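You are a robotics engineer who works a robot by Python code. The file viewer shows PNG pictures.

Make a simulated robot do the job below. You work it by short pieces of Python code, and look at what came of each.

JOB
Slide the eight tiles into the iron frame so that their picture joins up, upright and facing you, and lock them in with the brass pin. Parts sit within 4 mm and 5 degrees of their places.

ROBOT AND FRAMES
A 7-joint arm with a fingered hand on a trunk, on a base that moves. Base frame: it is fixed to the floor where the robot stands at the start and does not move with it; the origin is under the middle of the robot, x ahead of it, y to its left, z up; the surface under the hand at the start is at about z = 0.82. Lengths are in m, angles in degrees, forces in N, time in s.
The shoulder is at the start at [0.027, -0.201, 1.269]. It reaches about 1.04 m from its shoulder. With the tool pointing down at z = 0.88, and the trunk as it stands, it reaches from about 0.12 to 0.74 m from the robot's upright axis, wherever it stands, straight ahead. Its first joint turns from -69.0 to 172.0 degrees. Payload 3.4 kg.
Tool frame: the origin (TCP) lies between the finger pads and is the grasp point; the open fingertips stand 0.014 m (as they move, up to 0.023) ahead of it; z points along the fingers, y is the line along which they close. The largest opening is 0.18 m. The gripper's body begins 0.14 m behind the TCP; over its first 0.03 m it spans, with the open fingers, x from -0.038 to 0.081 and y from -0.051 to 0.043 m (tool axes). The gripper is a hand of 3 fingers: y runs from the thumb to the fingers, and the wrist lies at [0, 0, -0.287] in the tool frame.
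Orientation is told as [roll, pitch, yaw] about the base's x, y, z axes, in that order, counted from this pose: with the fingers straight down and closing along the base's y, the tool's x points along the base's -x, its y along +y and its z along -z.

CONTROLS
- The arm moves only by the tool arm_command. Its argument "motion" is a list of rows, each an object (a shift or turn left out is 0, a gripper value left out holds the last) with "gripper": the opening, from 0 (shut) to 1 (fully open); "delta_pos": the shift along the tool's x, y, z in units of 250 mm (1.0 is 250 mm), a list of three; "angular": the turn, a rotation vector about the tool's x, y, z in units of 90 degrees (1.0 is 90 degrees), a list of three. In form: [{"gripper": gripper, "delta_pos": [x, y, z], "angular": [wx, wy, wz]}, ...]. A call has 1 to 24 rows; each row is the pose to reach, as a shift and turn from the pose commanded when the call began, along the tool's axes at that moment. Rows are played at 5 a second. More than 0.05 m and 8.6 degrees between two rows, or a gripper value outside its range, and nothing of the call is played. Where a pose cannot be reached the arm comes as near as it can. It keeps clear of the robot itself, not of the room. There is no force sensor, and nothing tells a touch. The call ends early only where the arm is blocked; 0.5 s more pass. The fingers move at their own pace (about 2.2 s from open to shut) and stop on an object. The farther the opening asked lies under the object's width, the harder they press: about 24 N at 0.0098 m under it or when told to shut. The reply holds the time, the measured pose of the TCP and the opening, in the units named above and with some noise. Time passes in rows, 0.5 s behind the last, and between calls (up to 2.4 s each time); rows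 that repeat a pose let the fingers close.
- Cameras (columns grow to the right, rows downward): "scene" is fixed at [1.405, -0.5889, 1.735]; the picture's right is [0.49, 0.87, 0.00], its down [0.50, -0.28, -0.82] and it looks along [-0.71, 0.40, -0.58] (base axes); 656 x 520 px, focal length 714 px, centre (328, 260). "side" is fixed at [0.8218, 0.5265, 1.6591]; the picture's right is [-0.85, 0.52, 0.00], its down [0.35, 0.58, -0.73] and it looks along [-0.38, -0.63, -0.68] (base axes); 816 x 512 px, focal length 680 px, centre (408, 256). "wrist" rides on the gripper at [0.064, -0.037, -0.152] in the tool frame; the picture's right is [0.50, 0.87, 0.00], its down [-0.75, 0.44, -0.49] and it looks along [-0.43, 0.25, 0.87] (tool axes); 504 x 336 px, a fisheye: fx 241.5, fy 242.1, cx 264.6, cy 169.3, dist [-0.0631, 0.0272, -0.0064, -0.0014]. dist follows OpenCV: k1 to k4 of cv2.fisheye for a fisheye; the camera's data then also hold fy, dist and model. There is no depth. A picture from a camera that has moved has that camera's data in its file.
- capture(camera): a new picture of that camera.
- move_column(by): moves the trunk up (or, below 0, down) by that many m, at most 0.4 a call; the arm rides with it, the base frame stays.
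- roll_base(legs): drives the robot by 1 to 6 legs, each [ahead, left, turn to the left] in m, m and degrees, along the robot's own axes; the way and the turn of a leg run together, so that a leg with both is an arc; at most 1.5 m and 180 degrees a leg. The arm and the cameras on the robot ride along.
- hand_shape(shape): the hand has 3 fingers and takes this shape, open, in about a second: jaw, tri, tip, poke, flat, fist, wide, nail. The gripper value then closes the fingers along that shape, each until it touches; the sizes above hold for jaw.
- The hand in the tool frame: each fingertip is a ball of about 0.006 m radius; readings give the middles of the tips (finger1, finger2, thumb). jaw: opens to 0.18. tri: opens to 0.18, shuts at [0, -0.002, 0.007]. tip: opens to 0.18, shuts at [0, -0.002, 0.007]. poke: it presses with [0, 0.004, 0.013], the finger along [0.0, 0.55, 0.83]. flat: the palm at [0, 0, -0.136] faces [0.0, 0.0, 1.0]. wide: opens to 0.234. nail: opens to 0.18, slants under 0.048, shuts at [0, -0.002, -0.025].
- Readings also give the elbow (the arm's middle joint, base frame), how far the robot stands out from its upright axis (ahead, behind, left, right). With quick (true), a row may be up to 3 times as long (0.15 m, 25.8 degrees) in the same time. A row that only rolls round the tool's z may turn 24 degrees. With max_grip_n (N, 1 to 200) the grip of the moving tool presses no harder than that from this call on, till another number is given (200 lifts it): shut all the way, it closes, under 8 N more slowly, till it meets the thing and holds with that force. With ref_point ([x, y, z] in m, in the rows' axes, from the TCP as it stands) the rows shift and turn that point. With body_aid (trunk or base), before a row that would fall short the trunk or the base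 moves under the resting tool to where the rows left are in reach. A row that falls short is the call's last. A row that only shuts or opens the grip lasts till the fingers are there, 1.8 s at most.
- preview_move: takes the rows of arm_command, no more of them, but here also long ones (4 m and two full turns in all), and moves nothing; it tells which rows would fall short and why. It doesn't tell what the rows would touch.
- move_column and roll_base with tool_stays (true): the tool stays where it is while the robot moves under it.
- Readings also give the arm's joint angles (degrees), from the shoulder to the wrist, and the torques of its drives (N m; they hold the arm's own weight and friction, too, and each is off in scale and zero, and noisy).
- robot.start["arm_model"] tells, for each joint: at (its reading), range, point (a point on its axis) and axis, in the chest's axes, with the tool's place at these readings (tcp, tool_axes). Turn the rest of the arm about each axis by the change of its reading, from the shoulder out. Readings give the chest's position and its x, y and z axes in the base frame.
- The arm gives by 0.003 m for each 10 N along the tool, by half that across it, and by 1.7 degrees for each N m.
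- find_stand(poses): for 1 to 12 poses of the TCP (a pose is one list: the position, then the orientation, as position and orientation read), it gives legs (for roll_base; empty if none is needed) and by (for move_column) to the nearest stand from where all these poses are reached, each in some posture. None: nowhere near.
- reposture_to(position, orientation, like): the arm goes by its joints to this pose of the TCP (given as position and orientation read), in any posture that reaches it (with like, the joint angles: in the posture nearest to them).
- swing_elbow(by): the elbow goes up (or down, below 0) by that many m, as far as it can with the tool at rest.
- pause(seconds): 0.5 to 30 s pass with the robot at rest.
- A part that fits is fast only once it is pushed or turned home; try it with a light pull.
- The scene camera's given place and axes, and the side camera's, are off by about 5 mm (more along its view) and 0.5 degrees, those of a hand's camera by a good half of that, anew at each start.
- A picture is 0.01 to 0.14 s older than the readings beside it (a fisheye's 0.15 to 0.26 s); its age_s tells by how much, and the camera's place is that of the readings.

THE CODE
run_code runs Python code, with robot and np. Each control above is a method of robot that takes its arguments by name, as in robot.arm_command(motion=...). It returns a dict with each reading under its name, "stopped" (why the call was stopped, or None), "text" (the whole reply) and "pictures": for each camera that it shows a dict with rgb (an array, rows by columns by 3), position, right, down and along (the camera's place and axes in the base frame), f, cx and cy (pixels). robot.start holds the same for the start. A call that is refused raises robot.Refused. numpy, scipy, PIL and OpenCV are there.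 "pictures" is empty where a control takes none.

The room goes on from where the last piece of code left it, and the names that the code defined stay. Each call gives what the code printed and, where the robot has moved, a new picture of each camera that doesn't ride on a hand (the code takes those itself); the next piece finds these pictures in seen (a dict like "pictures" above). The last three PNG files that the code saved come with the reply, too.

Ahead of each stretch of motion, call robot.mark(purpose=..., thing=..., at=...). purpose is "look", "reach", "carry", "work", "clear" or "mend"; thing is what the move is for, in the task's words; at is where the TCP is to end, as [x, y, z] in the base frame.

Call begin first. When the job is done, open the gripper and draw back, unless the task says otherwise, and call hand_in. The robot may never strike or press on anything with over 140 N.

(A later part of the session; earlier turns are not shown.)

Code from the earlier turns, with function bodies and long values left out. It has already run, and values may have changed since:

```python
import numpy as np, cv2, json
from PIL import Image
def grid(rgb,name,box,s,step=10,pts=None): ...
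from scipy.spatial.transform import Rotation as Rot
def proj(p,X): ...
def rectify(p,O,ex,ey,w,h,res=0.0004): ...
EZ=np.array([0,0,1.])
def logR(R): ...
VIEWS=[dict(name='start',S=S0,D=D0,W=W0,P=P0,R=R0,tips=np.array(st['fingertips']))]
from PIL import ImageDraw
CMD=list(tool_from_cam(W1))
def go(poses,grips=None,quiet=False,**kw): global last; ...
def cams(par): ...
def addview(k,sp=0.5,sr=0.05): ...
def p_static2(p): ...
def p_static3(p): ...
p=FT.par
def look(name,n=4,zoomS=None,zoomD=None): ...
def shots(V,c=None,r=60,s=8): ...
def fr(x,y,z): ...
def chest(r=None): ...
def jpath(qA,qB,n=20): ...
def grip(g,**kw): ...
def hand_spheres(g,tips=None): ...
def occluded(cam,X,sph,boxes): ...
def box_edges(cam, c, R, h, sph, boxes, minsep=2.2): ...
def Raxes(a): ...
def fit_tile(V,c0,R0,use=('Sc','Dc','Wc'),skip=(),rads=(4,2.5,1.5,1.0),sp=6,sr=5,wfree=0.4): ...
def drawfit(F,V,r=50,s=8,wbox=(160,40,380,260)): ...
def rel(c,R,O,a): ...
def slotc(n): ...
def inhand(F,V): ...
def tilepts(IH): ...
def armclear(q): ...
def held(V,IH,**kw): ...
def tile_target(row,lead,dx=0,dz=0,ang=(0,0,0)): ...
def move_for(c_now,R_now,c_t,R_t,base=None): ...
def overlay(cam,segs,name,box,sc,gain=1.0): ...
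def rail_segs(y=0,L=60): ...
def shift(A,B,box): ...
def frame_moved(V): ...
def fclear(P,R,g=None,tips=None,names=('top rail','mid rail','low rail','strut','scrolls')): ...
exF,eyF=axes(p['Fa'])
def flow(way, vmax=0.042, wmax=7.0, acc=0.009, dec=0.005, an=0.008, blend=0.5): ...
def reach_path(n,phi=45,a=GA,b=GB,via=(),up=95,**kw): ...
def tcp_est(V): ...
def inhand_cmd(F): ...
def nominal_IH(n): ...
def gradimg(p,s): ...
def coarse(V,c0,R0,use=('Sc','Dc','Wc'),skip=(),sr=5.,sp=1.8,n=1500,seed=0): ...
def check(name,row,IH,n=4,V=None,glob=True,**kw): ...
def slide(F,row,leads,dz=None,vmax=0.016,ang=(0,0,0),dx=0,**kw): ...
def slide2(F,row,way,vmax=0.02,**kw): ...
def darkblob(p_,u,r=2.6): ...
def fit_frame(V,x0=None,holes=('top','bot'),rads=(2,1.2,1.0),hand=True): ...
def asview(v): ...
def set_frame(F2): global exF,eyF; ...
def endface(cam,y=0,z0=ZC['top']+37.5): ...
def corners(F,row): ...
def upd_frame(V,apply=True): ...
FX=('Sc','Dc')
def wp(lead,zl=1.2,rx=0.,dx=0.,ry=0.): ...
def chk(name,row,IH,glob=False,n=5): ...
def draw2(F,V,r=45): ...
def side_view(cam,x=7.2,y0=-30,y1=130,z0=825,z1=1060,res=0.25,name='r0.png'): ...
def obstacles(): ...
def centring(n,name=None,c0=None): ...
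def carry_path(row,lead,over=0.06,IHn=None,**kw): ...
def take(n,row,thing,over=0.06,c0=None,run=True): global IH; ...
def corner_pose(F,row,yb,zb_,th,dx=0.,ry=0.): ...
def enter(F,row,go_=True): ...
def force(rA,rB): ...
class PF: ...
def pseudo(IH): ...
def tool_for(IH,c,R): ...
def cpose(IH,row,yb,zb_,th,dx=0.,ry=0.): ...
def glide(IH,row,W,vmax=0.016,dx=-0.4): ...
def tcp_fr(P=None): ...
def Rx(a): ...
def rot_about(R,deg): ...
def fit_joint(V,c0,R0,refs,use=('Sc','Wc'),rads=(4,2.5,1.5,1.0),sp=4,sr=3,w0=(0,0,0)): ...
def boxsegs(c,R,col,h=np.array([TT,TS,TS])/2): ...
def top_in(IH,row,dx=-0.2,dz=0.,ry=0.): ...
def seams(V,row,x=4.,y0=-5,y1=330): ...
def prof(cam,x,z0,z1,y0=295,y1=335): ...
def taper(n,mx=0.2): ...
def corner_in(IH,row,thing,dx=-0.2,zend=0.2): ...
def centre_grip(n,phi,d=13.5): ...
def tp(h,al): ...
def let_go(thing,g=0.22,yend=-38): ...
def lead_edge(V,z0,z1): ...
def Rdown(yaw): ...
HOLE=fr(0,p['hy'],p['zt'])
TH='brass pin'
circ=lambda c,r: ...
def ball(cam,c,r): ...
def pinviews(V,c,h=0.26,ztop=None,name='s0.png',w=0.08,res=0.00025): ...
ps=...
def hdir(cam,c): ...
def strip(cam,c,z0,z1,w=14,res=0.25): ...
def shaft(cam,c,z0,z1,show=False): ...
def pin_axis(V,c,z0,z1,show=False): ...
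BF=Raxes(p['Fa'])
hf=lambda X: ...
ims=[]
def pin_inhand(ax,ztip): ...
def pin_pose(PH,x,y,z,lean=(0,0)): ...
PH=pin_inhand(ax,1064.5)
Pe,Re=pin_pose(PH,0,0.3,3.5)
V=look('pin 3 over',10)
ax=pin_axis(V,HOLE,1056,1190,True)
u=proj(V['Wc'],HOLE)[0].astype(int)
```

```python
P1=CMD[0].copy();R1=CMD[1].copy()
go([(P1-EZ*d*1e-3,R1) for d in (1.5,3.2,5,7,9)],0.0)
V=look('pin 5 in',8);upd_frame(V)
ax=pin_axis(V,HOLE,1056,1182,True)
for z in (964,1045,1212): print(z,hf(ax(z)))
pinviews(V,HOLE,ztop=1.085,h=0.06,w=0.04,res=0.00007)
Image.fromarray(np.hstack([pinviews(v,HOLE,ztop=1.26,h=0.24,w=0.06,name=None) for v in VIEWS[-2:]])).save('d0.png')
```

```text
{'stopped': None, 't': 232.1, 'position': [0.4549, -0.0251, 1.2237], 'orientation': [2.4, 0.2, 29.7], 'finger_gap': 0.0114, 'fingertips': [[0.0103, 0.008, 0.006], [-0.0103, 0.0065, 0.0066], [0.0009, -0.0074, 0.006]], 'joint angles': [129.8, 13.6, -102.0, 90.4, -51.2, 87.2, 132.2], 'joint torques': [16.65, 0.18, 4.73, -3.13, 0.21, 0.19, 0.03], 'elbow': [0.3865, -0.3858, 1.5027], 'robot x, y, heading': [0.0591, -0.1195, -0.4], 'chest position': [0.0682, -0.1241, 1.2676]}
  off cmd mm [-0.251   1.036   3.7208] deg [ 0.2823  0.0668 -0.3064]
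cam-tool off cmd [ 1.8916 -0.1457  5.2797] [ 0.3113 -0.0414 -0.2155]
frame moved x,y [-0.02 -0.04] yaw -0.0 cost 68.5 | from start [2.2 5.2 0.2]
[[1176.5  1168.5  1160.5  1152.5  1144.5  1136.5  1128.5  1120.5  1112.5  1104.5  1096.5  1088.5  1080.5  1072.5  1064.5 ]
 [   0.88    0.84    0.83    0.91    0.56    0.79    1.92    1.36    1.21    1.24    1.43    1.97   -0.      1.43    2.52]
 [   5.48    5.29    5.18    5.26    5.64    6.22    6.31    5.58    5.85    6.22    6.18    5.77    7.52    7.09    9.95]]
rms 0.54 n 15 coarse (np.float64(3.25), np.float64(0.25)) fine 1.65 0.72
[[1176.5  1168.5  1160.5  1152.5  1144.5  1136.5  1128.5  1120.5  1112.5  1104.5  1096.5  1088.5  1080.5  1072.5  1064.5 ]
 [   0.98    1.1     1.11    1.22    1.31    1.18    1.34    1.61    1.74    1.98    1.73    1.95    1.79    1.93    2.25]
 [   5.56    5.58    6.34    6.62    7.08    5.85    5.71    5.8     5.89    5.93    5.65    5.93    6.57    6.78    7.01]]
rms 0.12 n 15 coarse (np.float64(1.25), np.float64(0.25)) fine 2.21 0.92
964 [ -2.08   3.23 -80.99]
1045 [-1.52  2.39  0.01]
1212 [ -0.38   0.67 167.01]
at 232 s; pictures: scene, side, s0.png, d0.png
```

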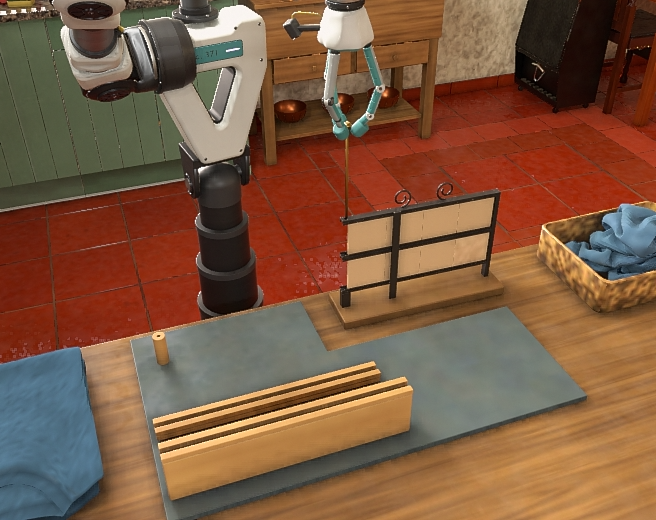

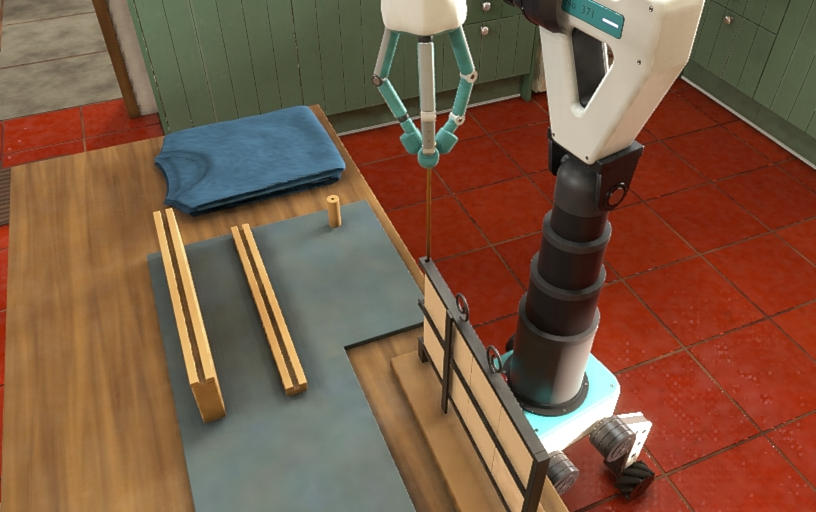

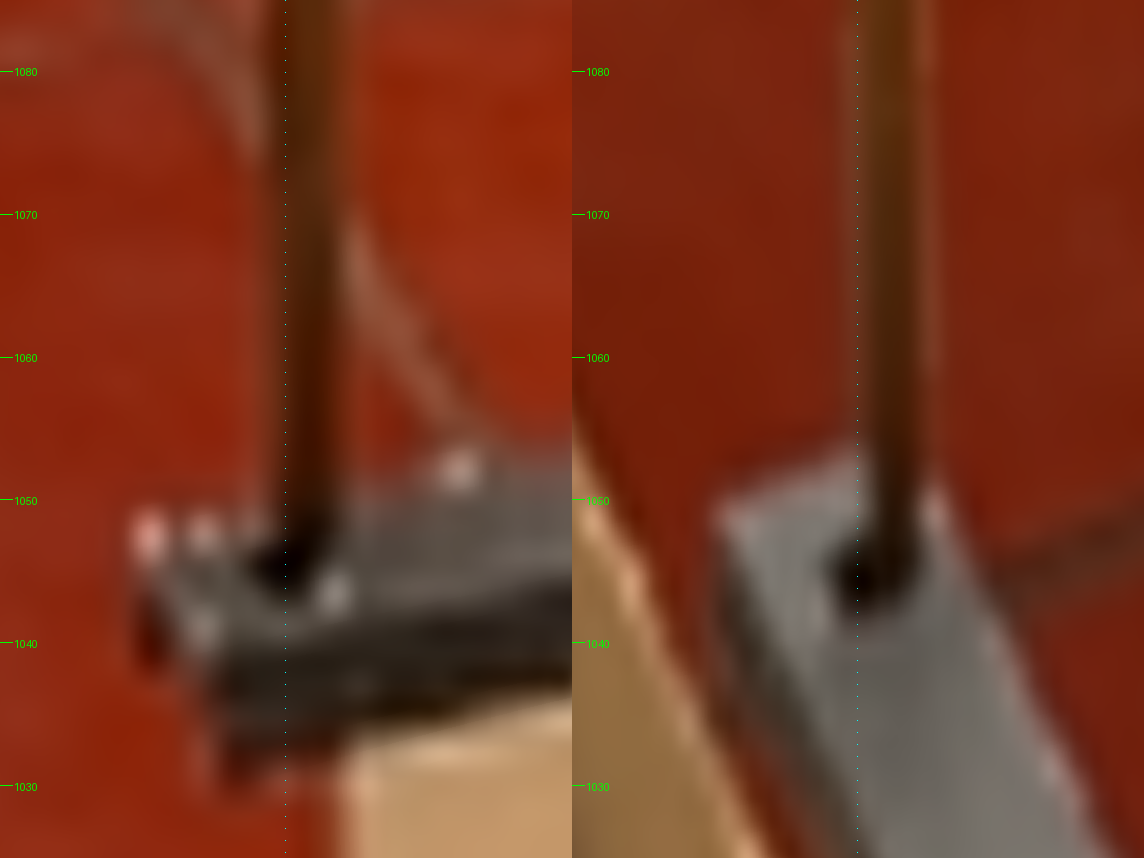

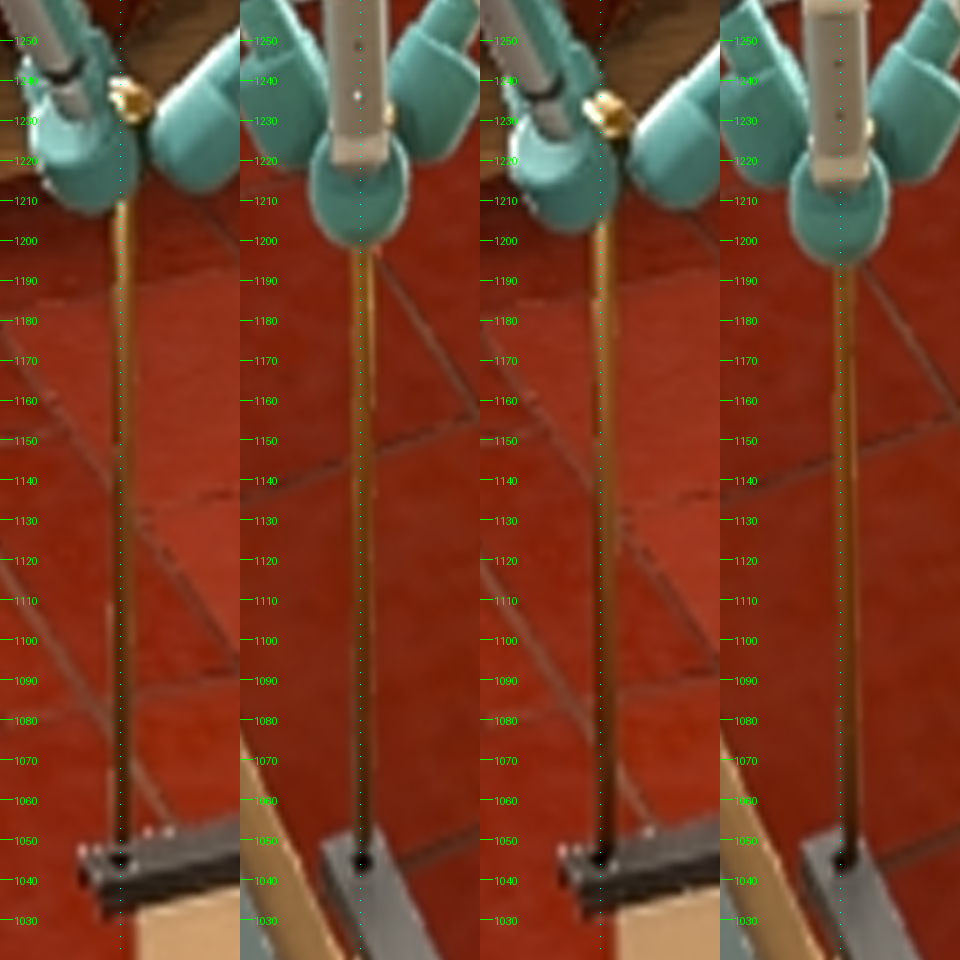

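```python
robot.mark(purpose='mend',thing=TH,at=[float(x) for x in P1-EZ*0.0035])
sh=BF@np.array([1.5,-1.9,0])*1e-3
P2=P1-EZ*0.0035+sh
go([(P1-EZ*0.006+sh*0.3,R1),(P2,R1),(P2,R1)],0.0)
V=look('pin 1 over',10)
def pin_report(V,ztop=1182):
    ax=pin_axis(V,HOLE,1056,ztop)
    print({z:hf(ax(z))[:2].tolist() for z in (883,964,1045,1212)})
    pinviews(V,HOLE,ztop=1.075,h=0.045,w=0.04,res=0.00007);return ax
ax=pin_report(V)
Vt=[v for v in VIEWS if v['name']=='pin over hole'][-1]
pinviews(Vt,HOLE+BF@np.array([2.7,-2.3,0])*1e-3,ztop=1.085,h=0.03,w=0.03,res=0.00005,name='d0.png')
```

```text
{'stopped': None, 't': 232.8, 'position': [0.4578, -0.028, 1.2248], 'orientation': [2.3, 0.2, 29.8], 'finger_gap': 0.0112, 'fingertips': [[0.0108, 0.0086, 0.0068], [-0.0094, 0.0059, 0.0068], [0.0009, -0.0074, 0.006]], 'joint angles': [129.8, 13.7, -102.1, 90.2, -51.2, 87.5, 132.0], 'joint torques': [21.0, 2.03, 7.12, -5.49, 0.83, 0.28, -0.02], 'elbow': [0.3875, -0.3832, 1.4988], 'robot x, y, heading': [0.0589, -0.1195, -0.4], 'chest position': [0.0687, -0.1239, 1.2674]}
  off cmd mm [ 1.5286  0.2818 -0.6792] deg [ 0.1956  0.0172 -0.206 ]
cam-tool off cmd [1.0929 1.5479 1.024 ] [ 0.1986 -0.0077 -0.1413]
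{883: [-2.46, 3.52], 964: [-1.31, 2.48], 1045: [-0.16, 1.43], 1212: [2.21, -0.72]}
at 233 s; pictures: scene, side, s0.png, d0.png
```

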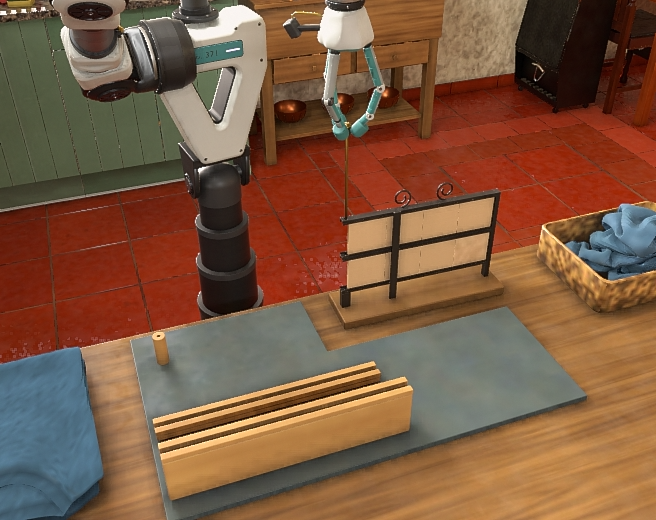

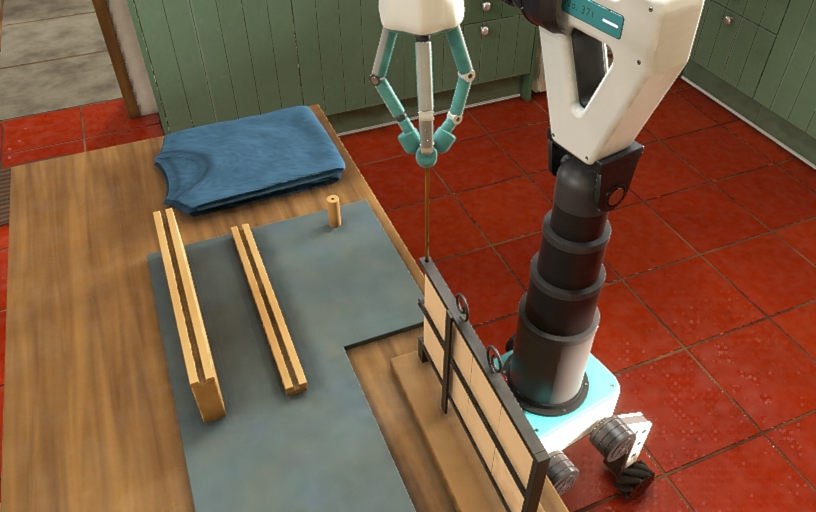

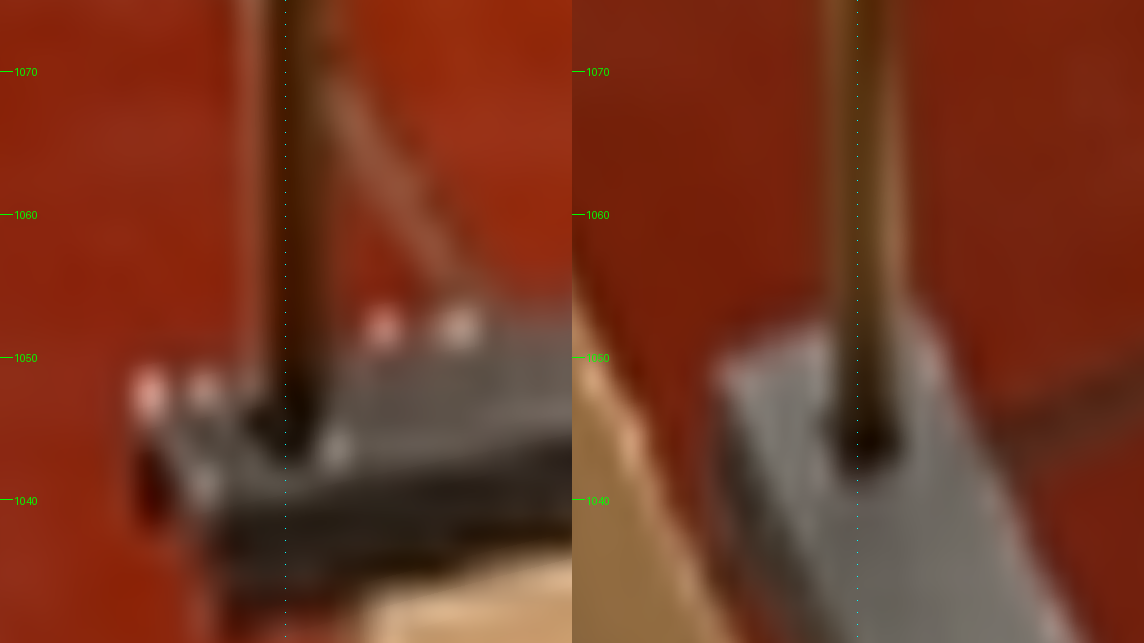

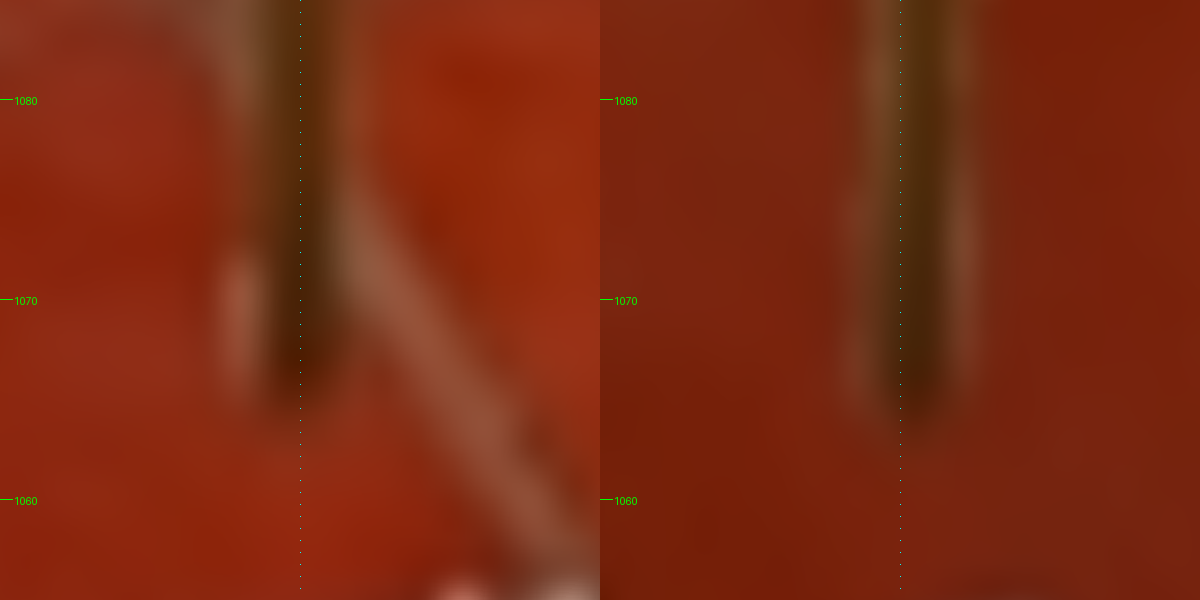

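```python
robot.mark(purpose='work',thing=TH,at=[float(x) for x in P2-EZ*0.167])
e=BF@np.array([0.1,-0.4,0])*1e-3
go([(P2-EZ*0.003+e,R1),(P2-EZ*0.0055+e,R1)],0.0)
V=look('pin 5 in b',10)
ax=pin_report(V,1176)
Image.fromarray(np.hstack([pinviews(v,HOLE,ztop=1.26,h=0.24,w=0.06,name=None) for v in VIEWS[-2:]])).save('d0.png')
```

```text
{'stopped': None, 't': 233.9, 'position': [0.4585, -0.0274, 1.2212], 'orientation': [2.3, 0.1, 29.9], 'finger_gap': 0.0112, 'fingertips': [[0.0108, 0.0086, 0.0068], [-0.0094, 0.0059, 0.0068], [0.0009, -0.0074, 0.006]], 'joint angles': [129.4, 13.9, -102.3, 90.7, -51.6, 87.0, 132.1], 'joint torques': [20.43, 1.13, 7.38, -5.52, 0.88, 0.23, 0.04], 'elbow': [0.3874, -0.3862, 1.4993], 'robot x, y, heading': [0.059, -0.1195, -0.4], 'chest position': [0.0696, -0.1238, 1.2688]}
  off cmd mm [2.2048 1.2935 1.2208] deg [ 0.2455 -0.0692 -0.1058]
cam-tool off cmd [2.3202 1.3228 1.5197] [ 0.2046  0.0121 -0.0605]
{883: [-2.31, 1.2], 964: [-0.89, 0.7], 1045: [0.53, 0.2], 1212: [3.45, -0.83]}
at 234 s; pictures: scene, side, s0.png, d0.png
```

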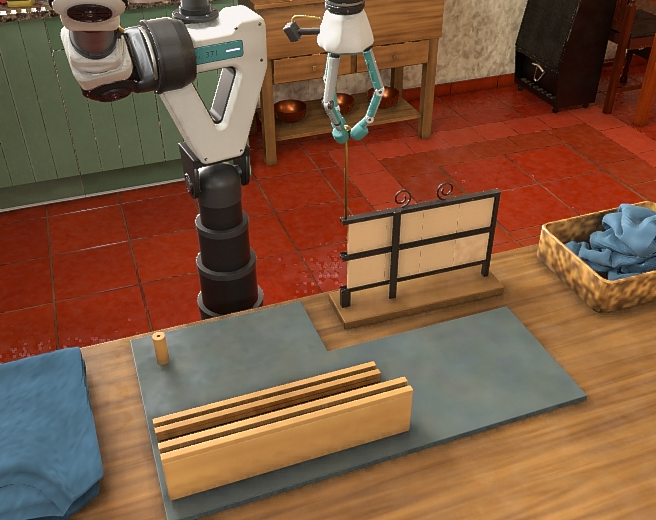

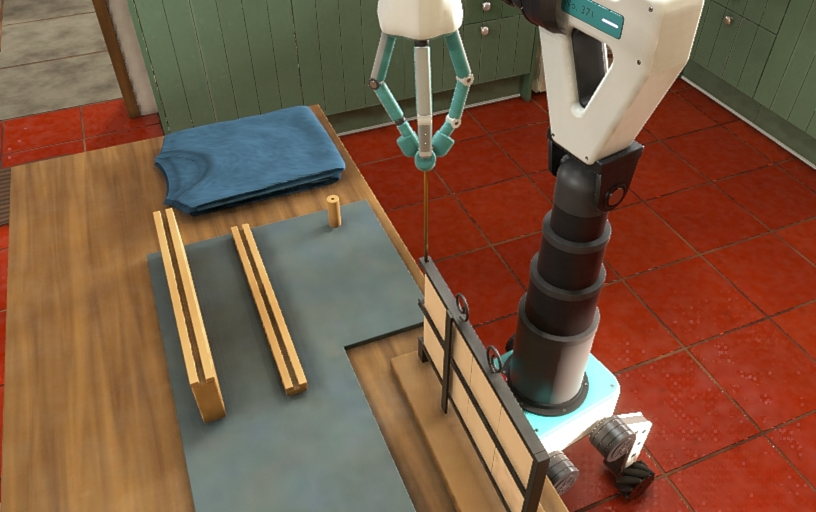

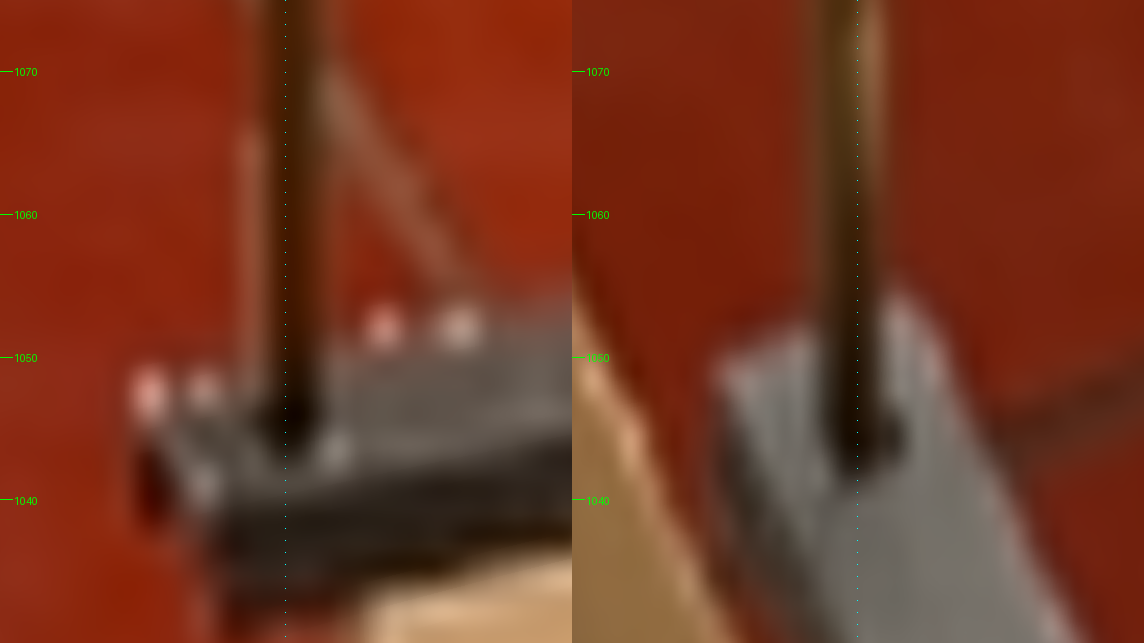

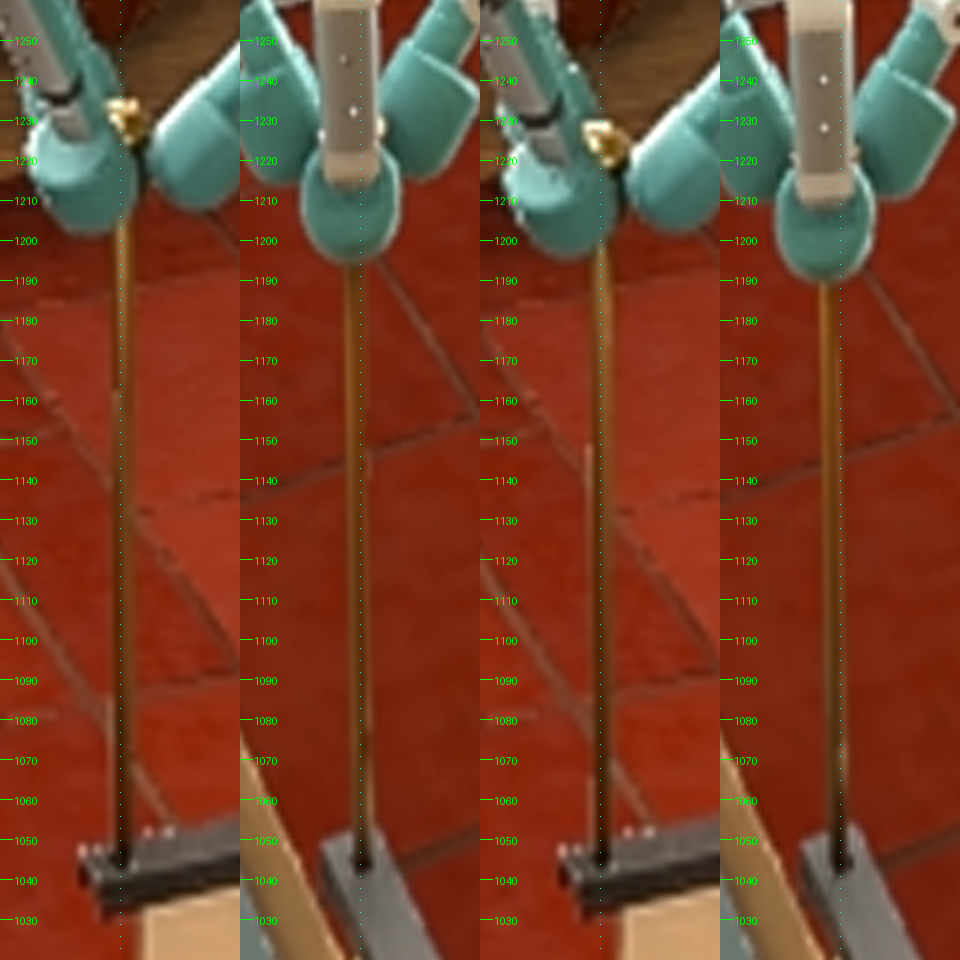

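```python
PH=pin_inhand(ax,1040.3);print(PH)
way=[pin_pose(PH,0.3,0.3,-14),pin_pose(PH,0.2,0.4,-75)]
go(flow([(*way[0],0.006),way[1]],vmax=0.014,wmax=1,acc=0.004,dec=0.003),0.0)
V=look('pin over mid',10);upd_frame(V)
ax=pin_axis(V,HOLE,1056,1112,True)
print({z:hf(ax(z))[:2].tolist() for z in (964,1045,1140)})
pinviews(V,HOLE,ztop=1.13,h=0.19,w=0.05,res=0.00016)
u=proj(V['Wc'],HOLE)[0].astype(int);grid(V['Wc']['rgb'],'w0.png',(u[0]-25,u[1]-35,u[0]+25,u[1]+35),14,10,pts=proj(V['Wc'],[HOLE,HOLE-EZ*0.081,HOLE-EZ*0.162]))
```

```text
(array([-0.0011, -0.001 ,  0.1798]), array([-0.0043,  0.0209, -0.9998]))
{'stopped': None, 't': 236.1, 'position': [0.4546, -0.0253, 1.1496], 'orientation': [1.4, -0.4, 29.9], 'finger_gap': 0.0113, 'fingertips': [[0.0106, 0.0072, 0.0064], [-0.0094, 0.0059, 0.0068], [-0.0002, -0.0091, 0.0062]], 'joint angles': [125.6, 13.4, -105.3, 96.9, -56.9, 79.9, 136.2], 'joint torques': [20.67, 1.04, 7.53, -4.34, 0.78, 0.11, 0.06], 'elbow': [0.4046, -0.3827, 1.4774], 'robot x, y, heading': [0.059, -0.1195, -0.4], 'chest position': [0.0697, -0.1237, 1.2688]}
  off cmd mm [ 1.4019  1.5021 -0.1226] deg [ 0.2508 -0.0315 -0.1038]
cam-tool off cmd [ 0.7615  2.5208 -0.3655] [ 0.1421 -0.0085 -0.1175]
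frame moved x,y [-0.03  0.03] yaw -0.0 cost 63.9 | from start [2.2 5.3 0.2]
[[1106.5  1098.5  1090.5  1082.5  1074.5  1066.5 ]
 [  -0.11   -0.21    0.13   -0.85   -0.16    1.84]
 [   5.8     6.27    6.12    5.89    5.98    6.51]]
rms 0.82 n 6 coarse (np.float64(1.25), np.float64(-1.0)) fine -0.05 -0.13
[[1106.5  1098.5  1090.5  1082.5  1074.5  1066.5 ]
 [   1.23    1.16    1.28    1.22    1.06    0.98]
 [   5.81    5.86    6.2     6.28    5.88    6.02]]
rms 0.07 n 6 coarse (np.float64(0.25), np.float64(1.0)) fine 0.98 1.3
{964: [-0.4, 0.22], 1045: [-0.88, 0.28], 1140: [-1.44, 0.35]}
at 236 s; pictures: scene, side, s0.png, w0.png
```

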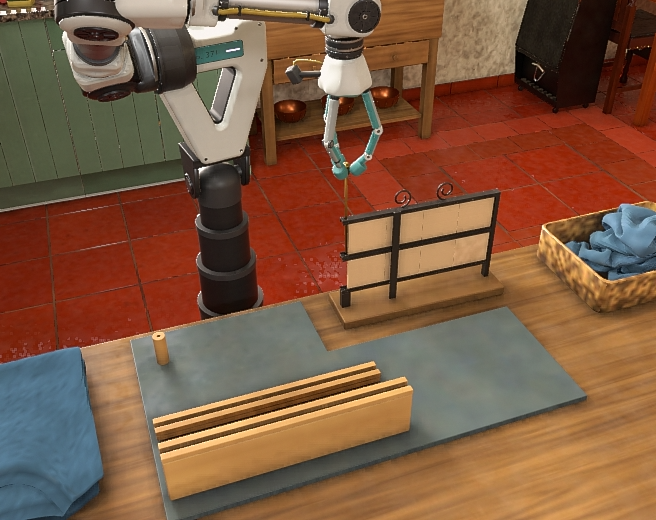

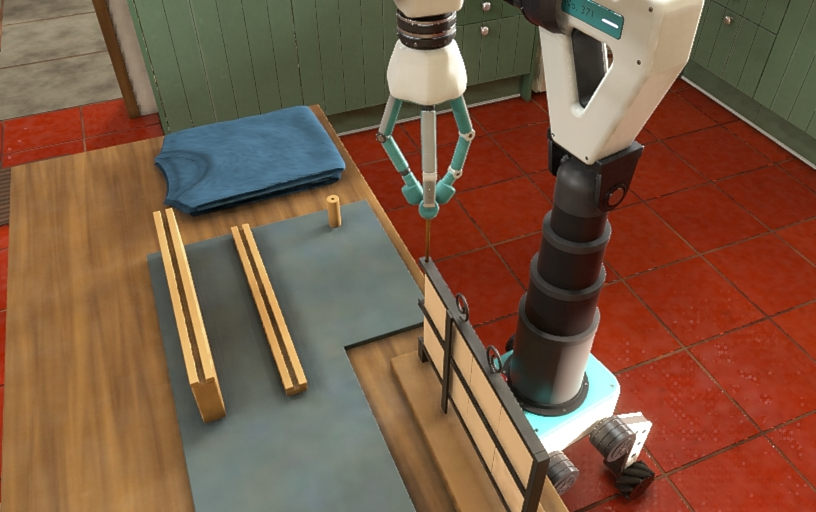

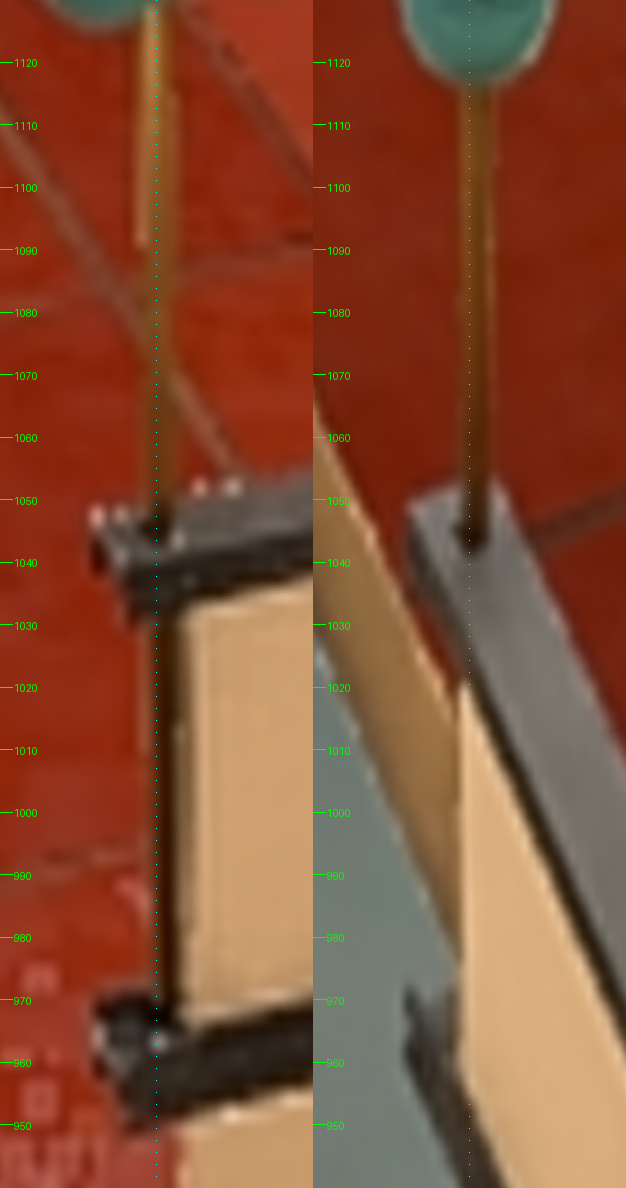

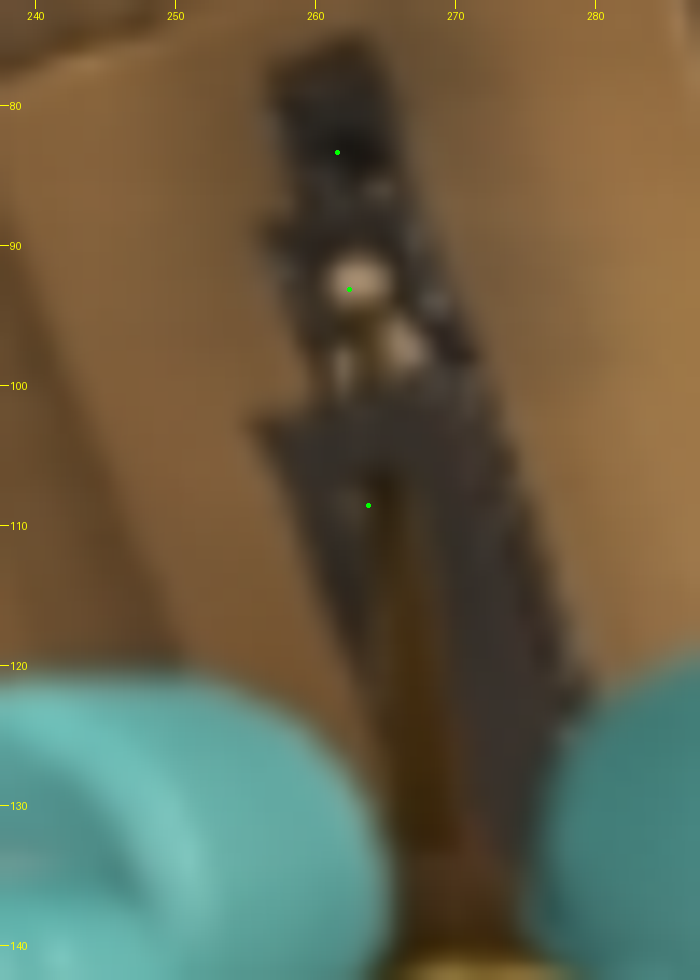

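```python
Vb=[v for v in VIEWS if v['name']=='at pin'][-1];Vb2=[v for v in VIEWS if v['name']=='pin gripped'][-1]
BG={k:dict(Vb[k],rgb=(Vb[k]['rgb'].astype(float)+Vb2[k]['rgb'])/2) for k in FX}
def diffview(V,k,z0,z1,w=12,res=0.1,zres=0.2):
    d,e=hdir(V[k],HOLE);s=np.arange(-w,w,res);z=np.arange(z1,z0,-zres)
    X=np.array([HOLE[0],HOLE[1],0])+s[None,:,None]*e*1e-3+z[:,None,None]*EZ*1e-3
    uv=proj(V[k],X.reshape(-1,3)).reshape(len(z),len(s),2).astype(np.float32)
    return s,z,[cv2.remap(c['rgb'].astype(np.float32),uv[...,0],uv[...,1],cv2.INTER_CUBIC) for c in (V[k],BG[k])]
s,z,(A,B)=diffview(V,'Sc',945,1125)
D=np.clip(128+2*(A-B),0,255)
im=Image.fromarray(np.hstack([np.clip(255*(np.maximum(A,0)/255)**.7,0,255),np.clip(255*(np.maximum(B,0)/255)**.7,0,255),D]).astype(np.uint8));d=ImageDraw.Draw(im)
for j in range(3):
    for y in range(0,im.height,10): d.point([(120+240*j,y)],fill=(0,255,255))
for t in range(950,1125,10): d.text((2,(1125-t)*5-5),str(t),fill=(0,255,0))
im.save('s0.png')
for za,zb in ((1100,1115),(1080,1095),(1053,1066),(1015,1028),(998,1012),(974,988)):
    m=(z>za)&(z<zb);print(za,zb,(A-B)[m].mean(0)[60:190:5,0].round().astype(int))
print(s[60:190:5].round(1))
Vh=[v for v in VIEWS if v['name']=='pin 5 in b'][-1]
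ims=[]
for v in (Vh,V):
    im=rectify(v['Wc'],fr(-14,-6,964.5),exF,eyF,0.028,0.034,res=0.00005);ims.append(np.clip(255*(im/255.)**0.7,0,255).astype(np.uint8))
Image.fromarray(np.hstack(ims)).save('w0.png')
```

```text
1100 1115 [ -2  -5  -9 -10  -6   0   7  14  18  19  18  14   9   3  -2  -2   0   2   1  -3  -6  -9  -8  -6  -3  -1]
1080 1095 [ -1  -2  -4  -5  -5  -2   1   2   0  -3  -7 -10 -11 -10 -10  -9  -8  -7  -6  -6  -6  -6  -5  -3  -2  -1]
1053 1066 [  0  -1  -2  -4  -6  -7  -8 -10 -15 -22 -28 -33 -36 -35 -33 -30 -27 -23 -19 -14 -11  -9  -7  -4  -3  -2]
1015 1028 [  0  -2  -4  -5  -6  -4   1   5   1 -12 -27 -44 -59 -68 -71 -72 -72 -70 -65 -61 -61 -64 -64 -55 -41 -24]
998 1012 [  0   0  -1  -2  -3  -3  -1  -1  -4 -12 -21 -31 -45 -58 -69 -77 -84 -85 -82 -80 -83 -91 -96 -89 -69 -43]
974 988 [   1    1    0    0   -1   -2   -2   -1   -3  -10  -17  -25  -36  -50  -60  -69  -81  -94 -103 -108 -107 -101  -90  -74  -54  -34]
[-6.  -5.5 -5.  -4.5 -4.  -3.5 -3.  -2.5 -2.  -1.5 -1.  -0.5 -0.   0.5  1.   1.5  2.   2.5  3.   3.5  4.   4.5  5.   5.5  6.   6.5]
at 236 s; pictures: s0.png, w0.png
```

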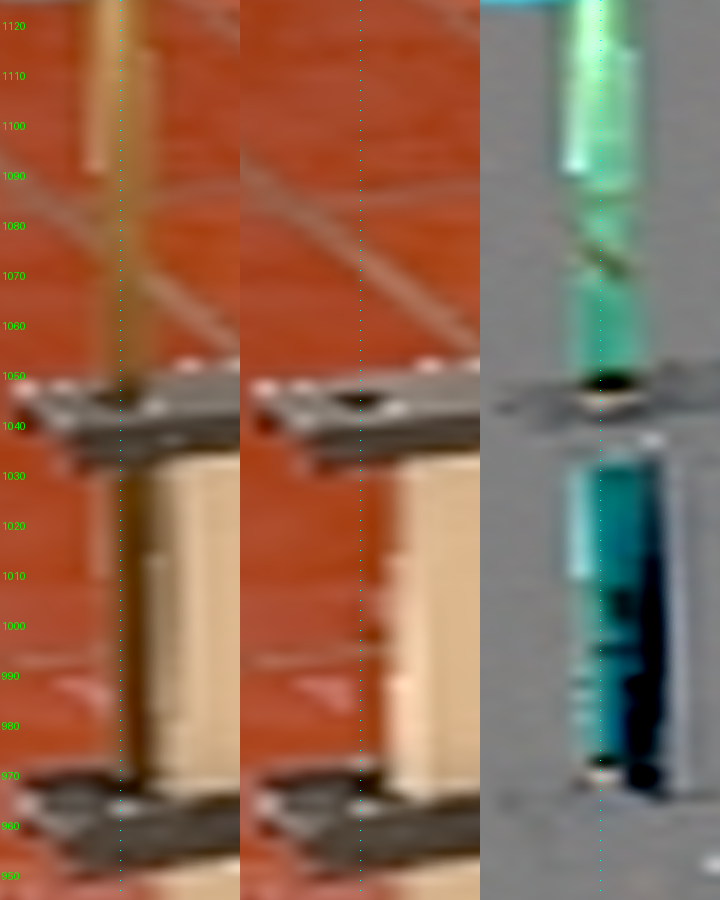

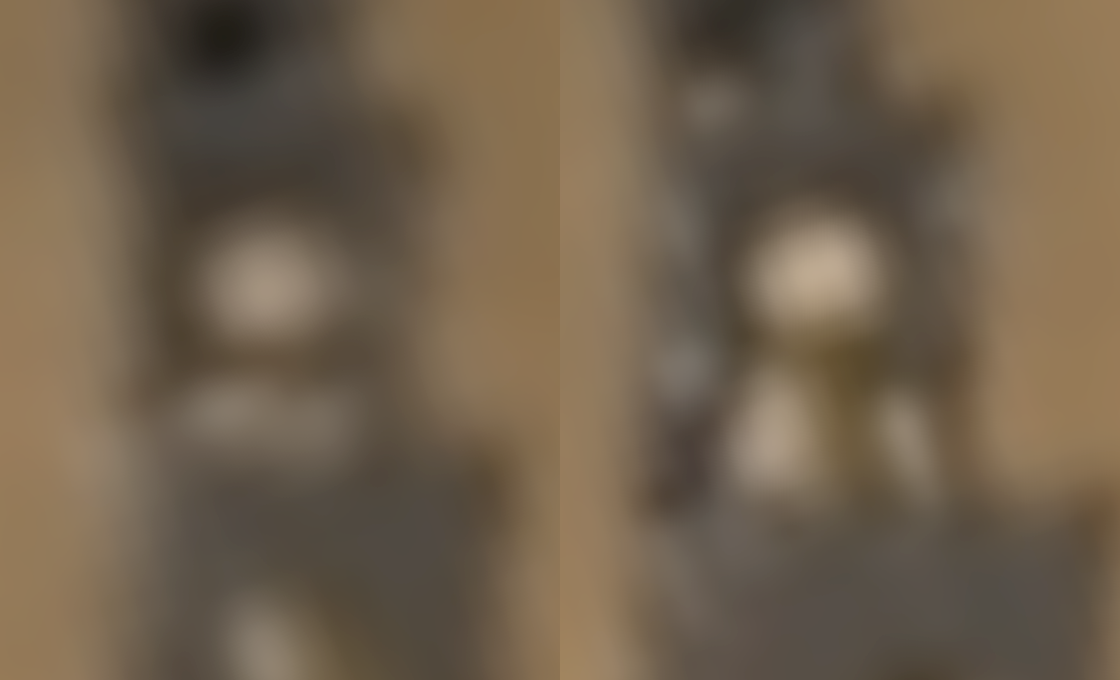

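```python
def lin_ax(a,za,b,zb): return lambda z:HOLE*[1,1,0]+BF@np.r_[(np.array(a)+(np.array(b)-np.array(a))*(z-za)/(zb-za))*1e-3,z*1e-3]
ax=lin_ax((0.1,1.8),971,(-1.36,0.55),1140)
PH=pin_inhand(ax,971)
Pe,Re=pin_pose(PH,-0.5,0.1,966.8-1045)
print(BF.T@(Pe-CMD[0])*1e3,np.degrees(logR(Re@CMD[1].T)))
go([((Pe+CMD[0])/2,Re),(Pe,Re)],0.0)
V=look('pin at mid',10)
def pin_diff(V,z0=945,z1=1125):
    s,z,(A,B)=diffview(V,'Sc',z0,z1);s,z,(A2,B2)=diffview(V,'Dc',z0,z1)
    im=Image.fromarray(np.hstack([np.clip(255*(np.maximum(A,0)/255)**.7,0,255),np.clip(128+2*(A-B),0,255),np.clip(255*(np.maximum(A2,0)/255)**.7,0,255),np.clip(128+2*(A2-B2),0,255)]).astype(np.uint8));d=ImageDraw.Draw(im)
    for j in range(4):
        for y in range(0,im.height,10): d.point([(120+240*j,y)],fill=(255,0,255))
    for t in range(z0//10*10+10,z1,10): d.text((2,(z1-t)*5-5),str(t),fill=(0,255,0))
    im.save('s0.png')
def wrist_top(V,z):
    im=rectify(V['Wc'],fr(-14,-6,z),exF,eyF,0.028,0.034,res=0.00005);return np.clip(255*(im/255.)**0.7,0,255).astype(np.uint8)
pin_diff(V);Image.fromarray(np.hstack([wrist_top(v,964.5) for v in VIEWS[-2:]])).save('w0.png')
```

```text
[ 0.944  -0.3781 -4.1944] [-0.3243  0.5651 -0.    ]
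{'stopped': None, 't': 237.0, 'position': [0.4557, -0.0258, 1.1469], 'orientation': [1.1, 0.3, 29.9], 'finger_gap': 0.0119, 'fingertips': [[0.0131, 0.0055, 0.0065], [-0.007, 0.0081, 0.0069], [0.0004, -0.0093, 0.0065]], 'joint angles': [125.2, 13.1, -105.6, 96.4, -56.9, 80.1, 135.9], 'joint torques': [21.19, 0.94, 7.7, -4.52, 0.86, 0.18, 0.04], 'elbow': [0.4063, -0.3809, 1.4776], 'robot x, y, heading': [0.059, -0.1195, -0.4], 'chest position': [0.0697, -0.1237, 1.2688]}
  off cmd mm [1.6447 1.5492 1.3718] deg [-0.0348 -0.1402 -0.1043]
cam-tool off cmd [1.3187 1.3868 1.7978] [ 0.0255 -0.2236 -0.1516]
at 237 s; pictures: scene, side, s0.png, w0.png
```

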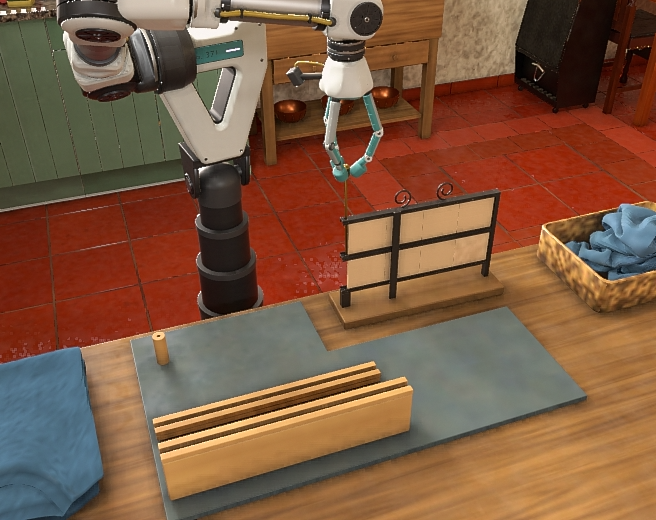

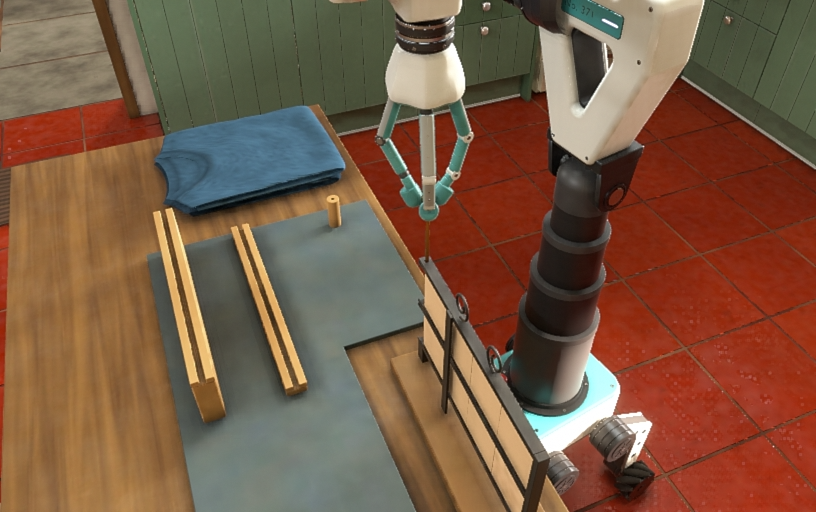

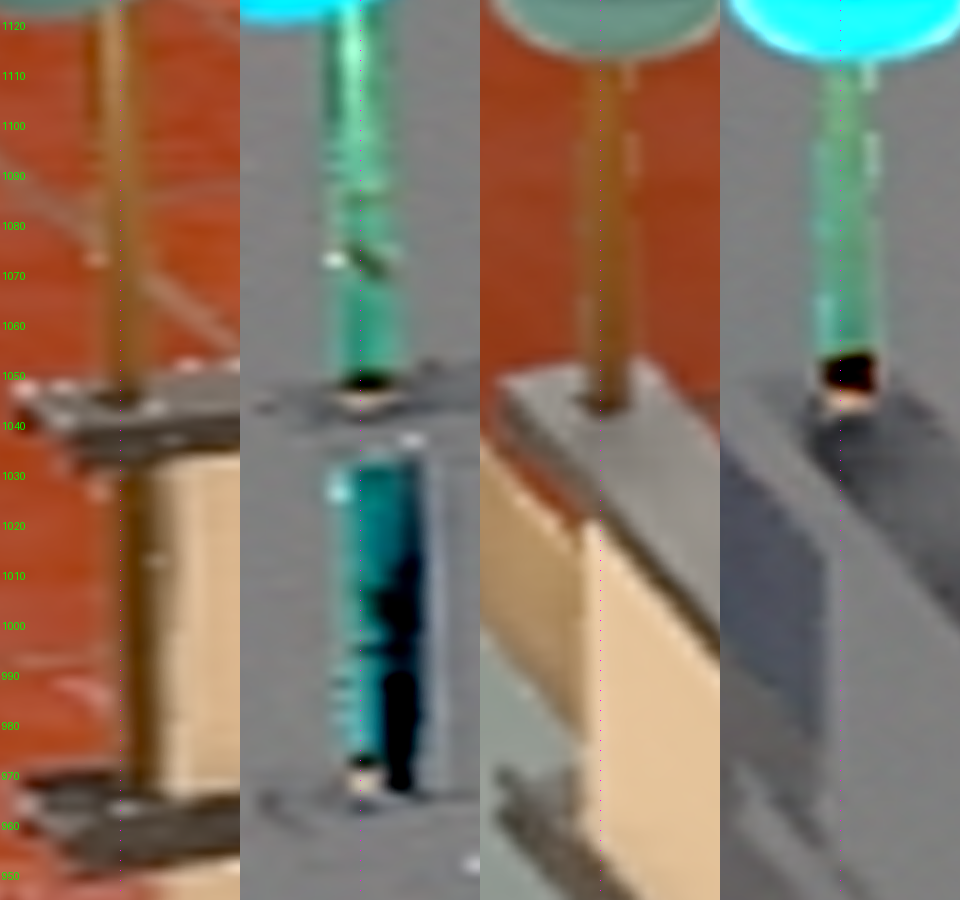

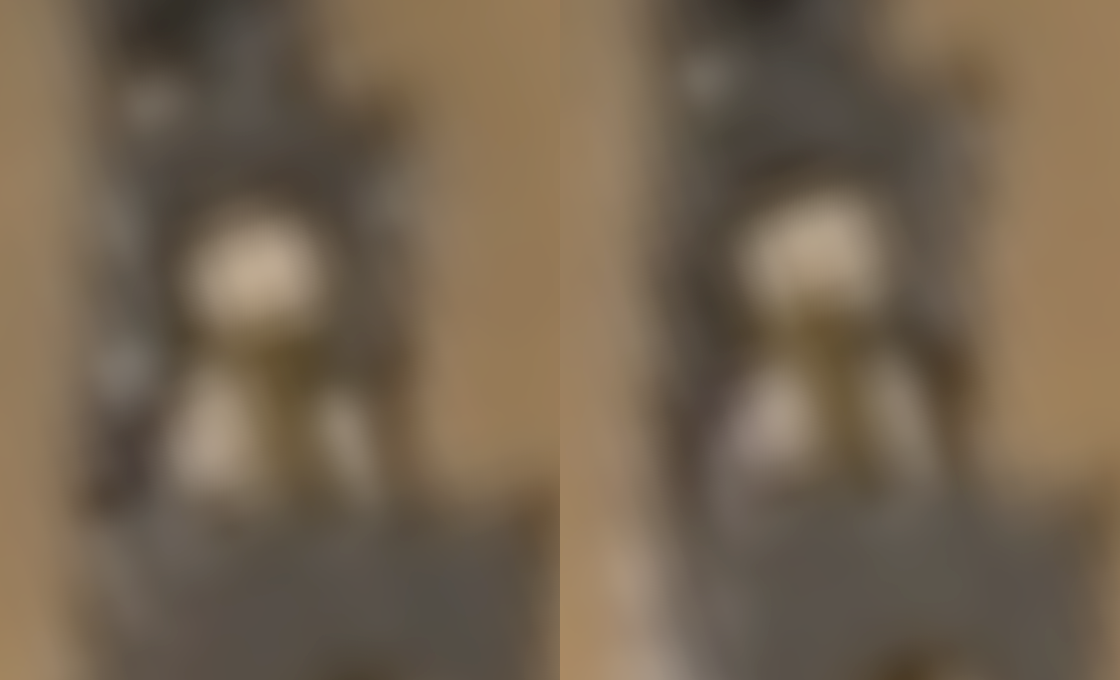

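```python
eS=hdir(V['Sc'],HOLE)[1];eD=hdir(V['Dc'],HOLE)[1];print(BF.T@eS,BF.T@eD)
Pe=CMD[0]+eS*0.0020-EZ*0.001
go([(Pe,CMD[1]),(Pe,CMD[1])],0.0)
V=look('pin at mid 2',10)
pin_diff(V);Image.fromarray(np.hstack([wrist_top(v,964.5) for v in VIEWS[-2:]])).save('w0.png')
```

```text
[0.3422 0.9396 0.    ] [-0.9205  0.3907  0.    ]
{'stopped': None, 't': 238.7, 'position': [0.4561, -0.025, 1.1451], 'orientation': [1.1, 0.2, 29.9], 'finger_gap': 0.012, 'fingertips': [[0.0091, 0.0089, 0.0059], [-0.0117, 0.0035, 0.0071], [0.0004, -0.0093, 0.0065]], 'joint angles': [125.1, 12.9, -105.7, 96.3, -57.1, 79.9, 135.9], 'joint torques': [20.52, 1.51, 7.49, -4.49, 0.91, 0.15, 0.04], 'elbow': [0.4074, -0.3793, 1.4742], 'robot x, y, heading': [0.059, -0.1195, -0.4], 'chest position': [0.0697, -0.1238, 1.2688]}
  off cmd mm [1.0228 0.63   0.5718] deg [ 0.0151 -0.2269 -0.1044]
cam-tool off cmd [ 0.9294  1.3992 -0.0163] [ 0.0931 -0.2362 -0.0647]
at 239 s; pictures: scene, side, s0.png, w0.png
```

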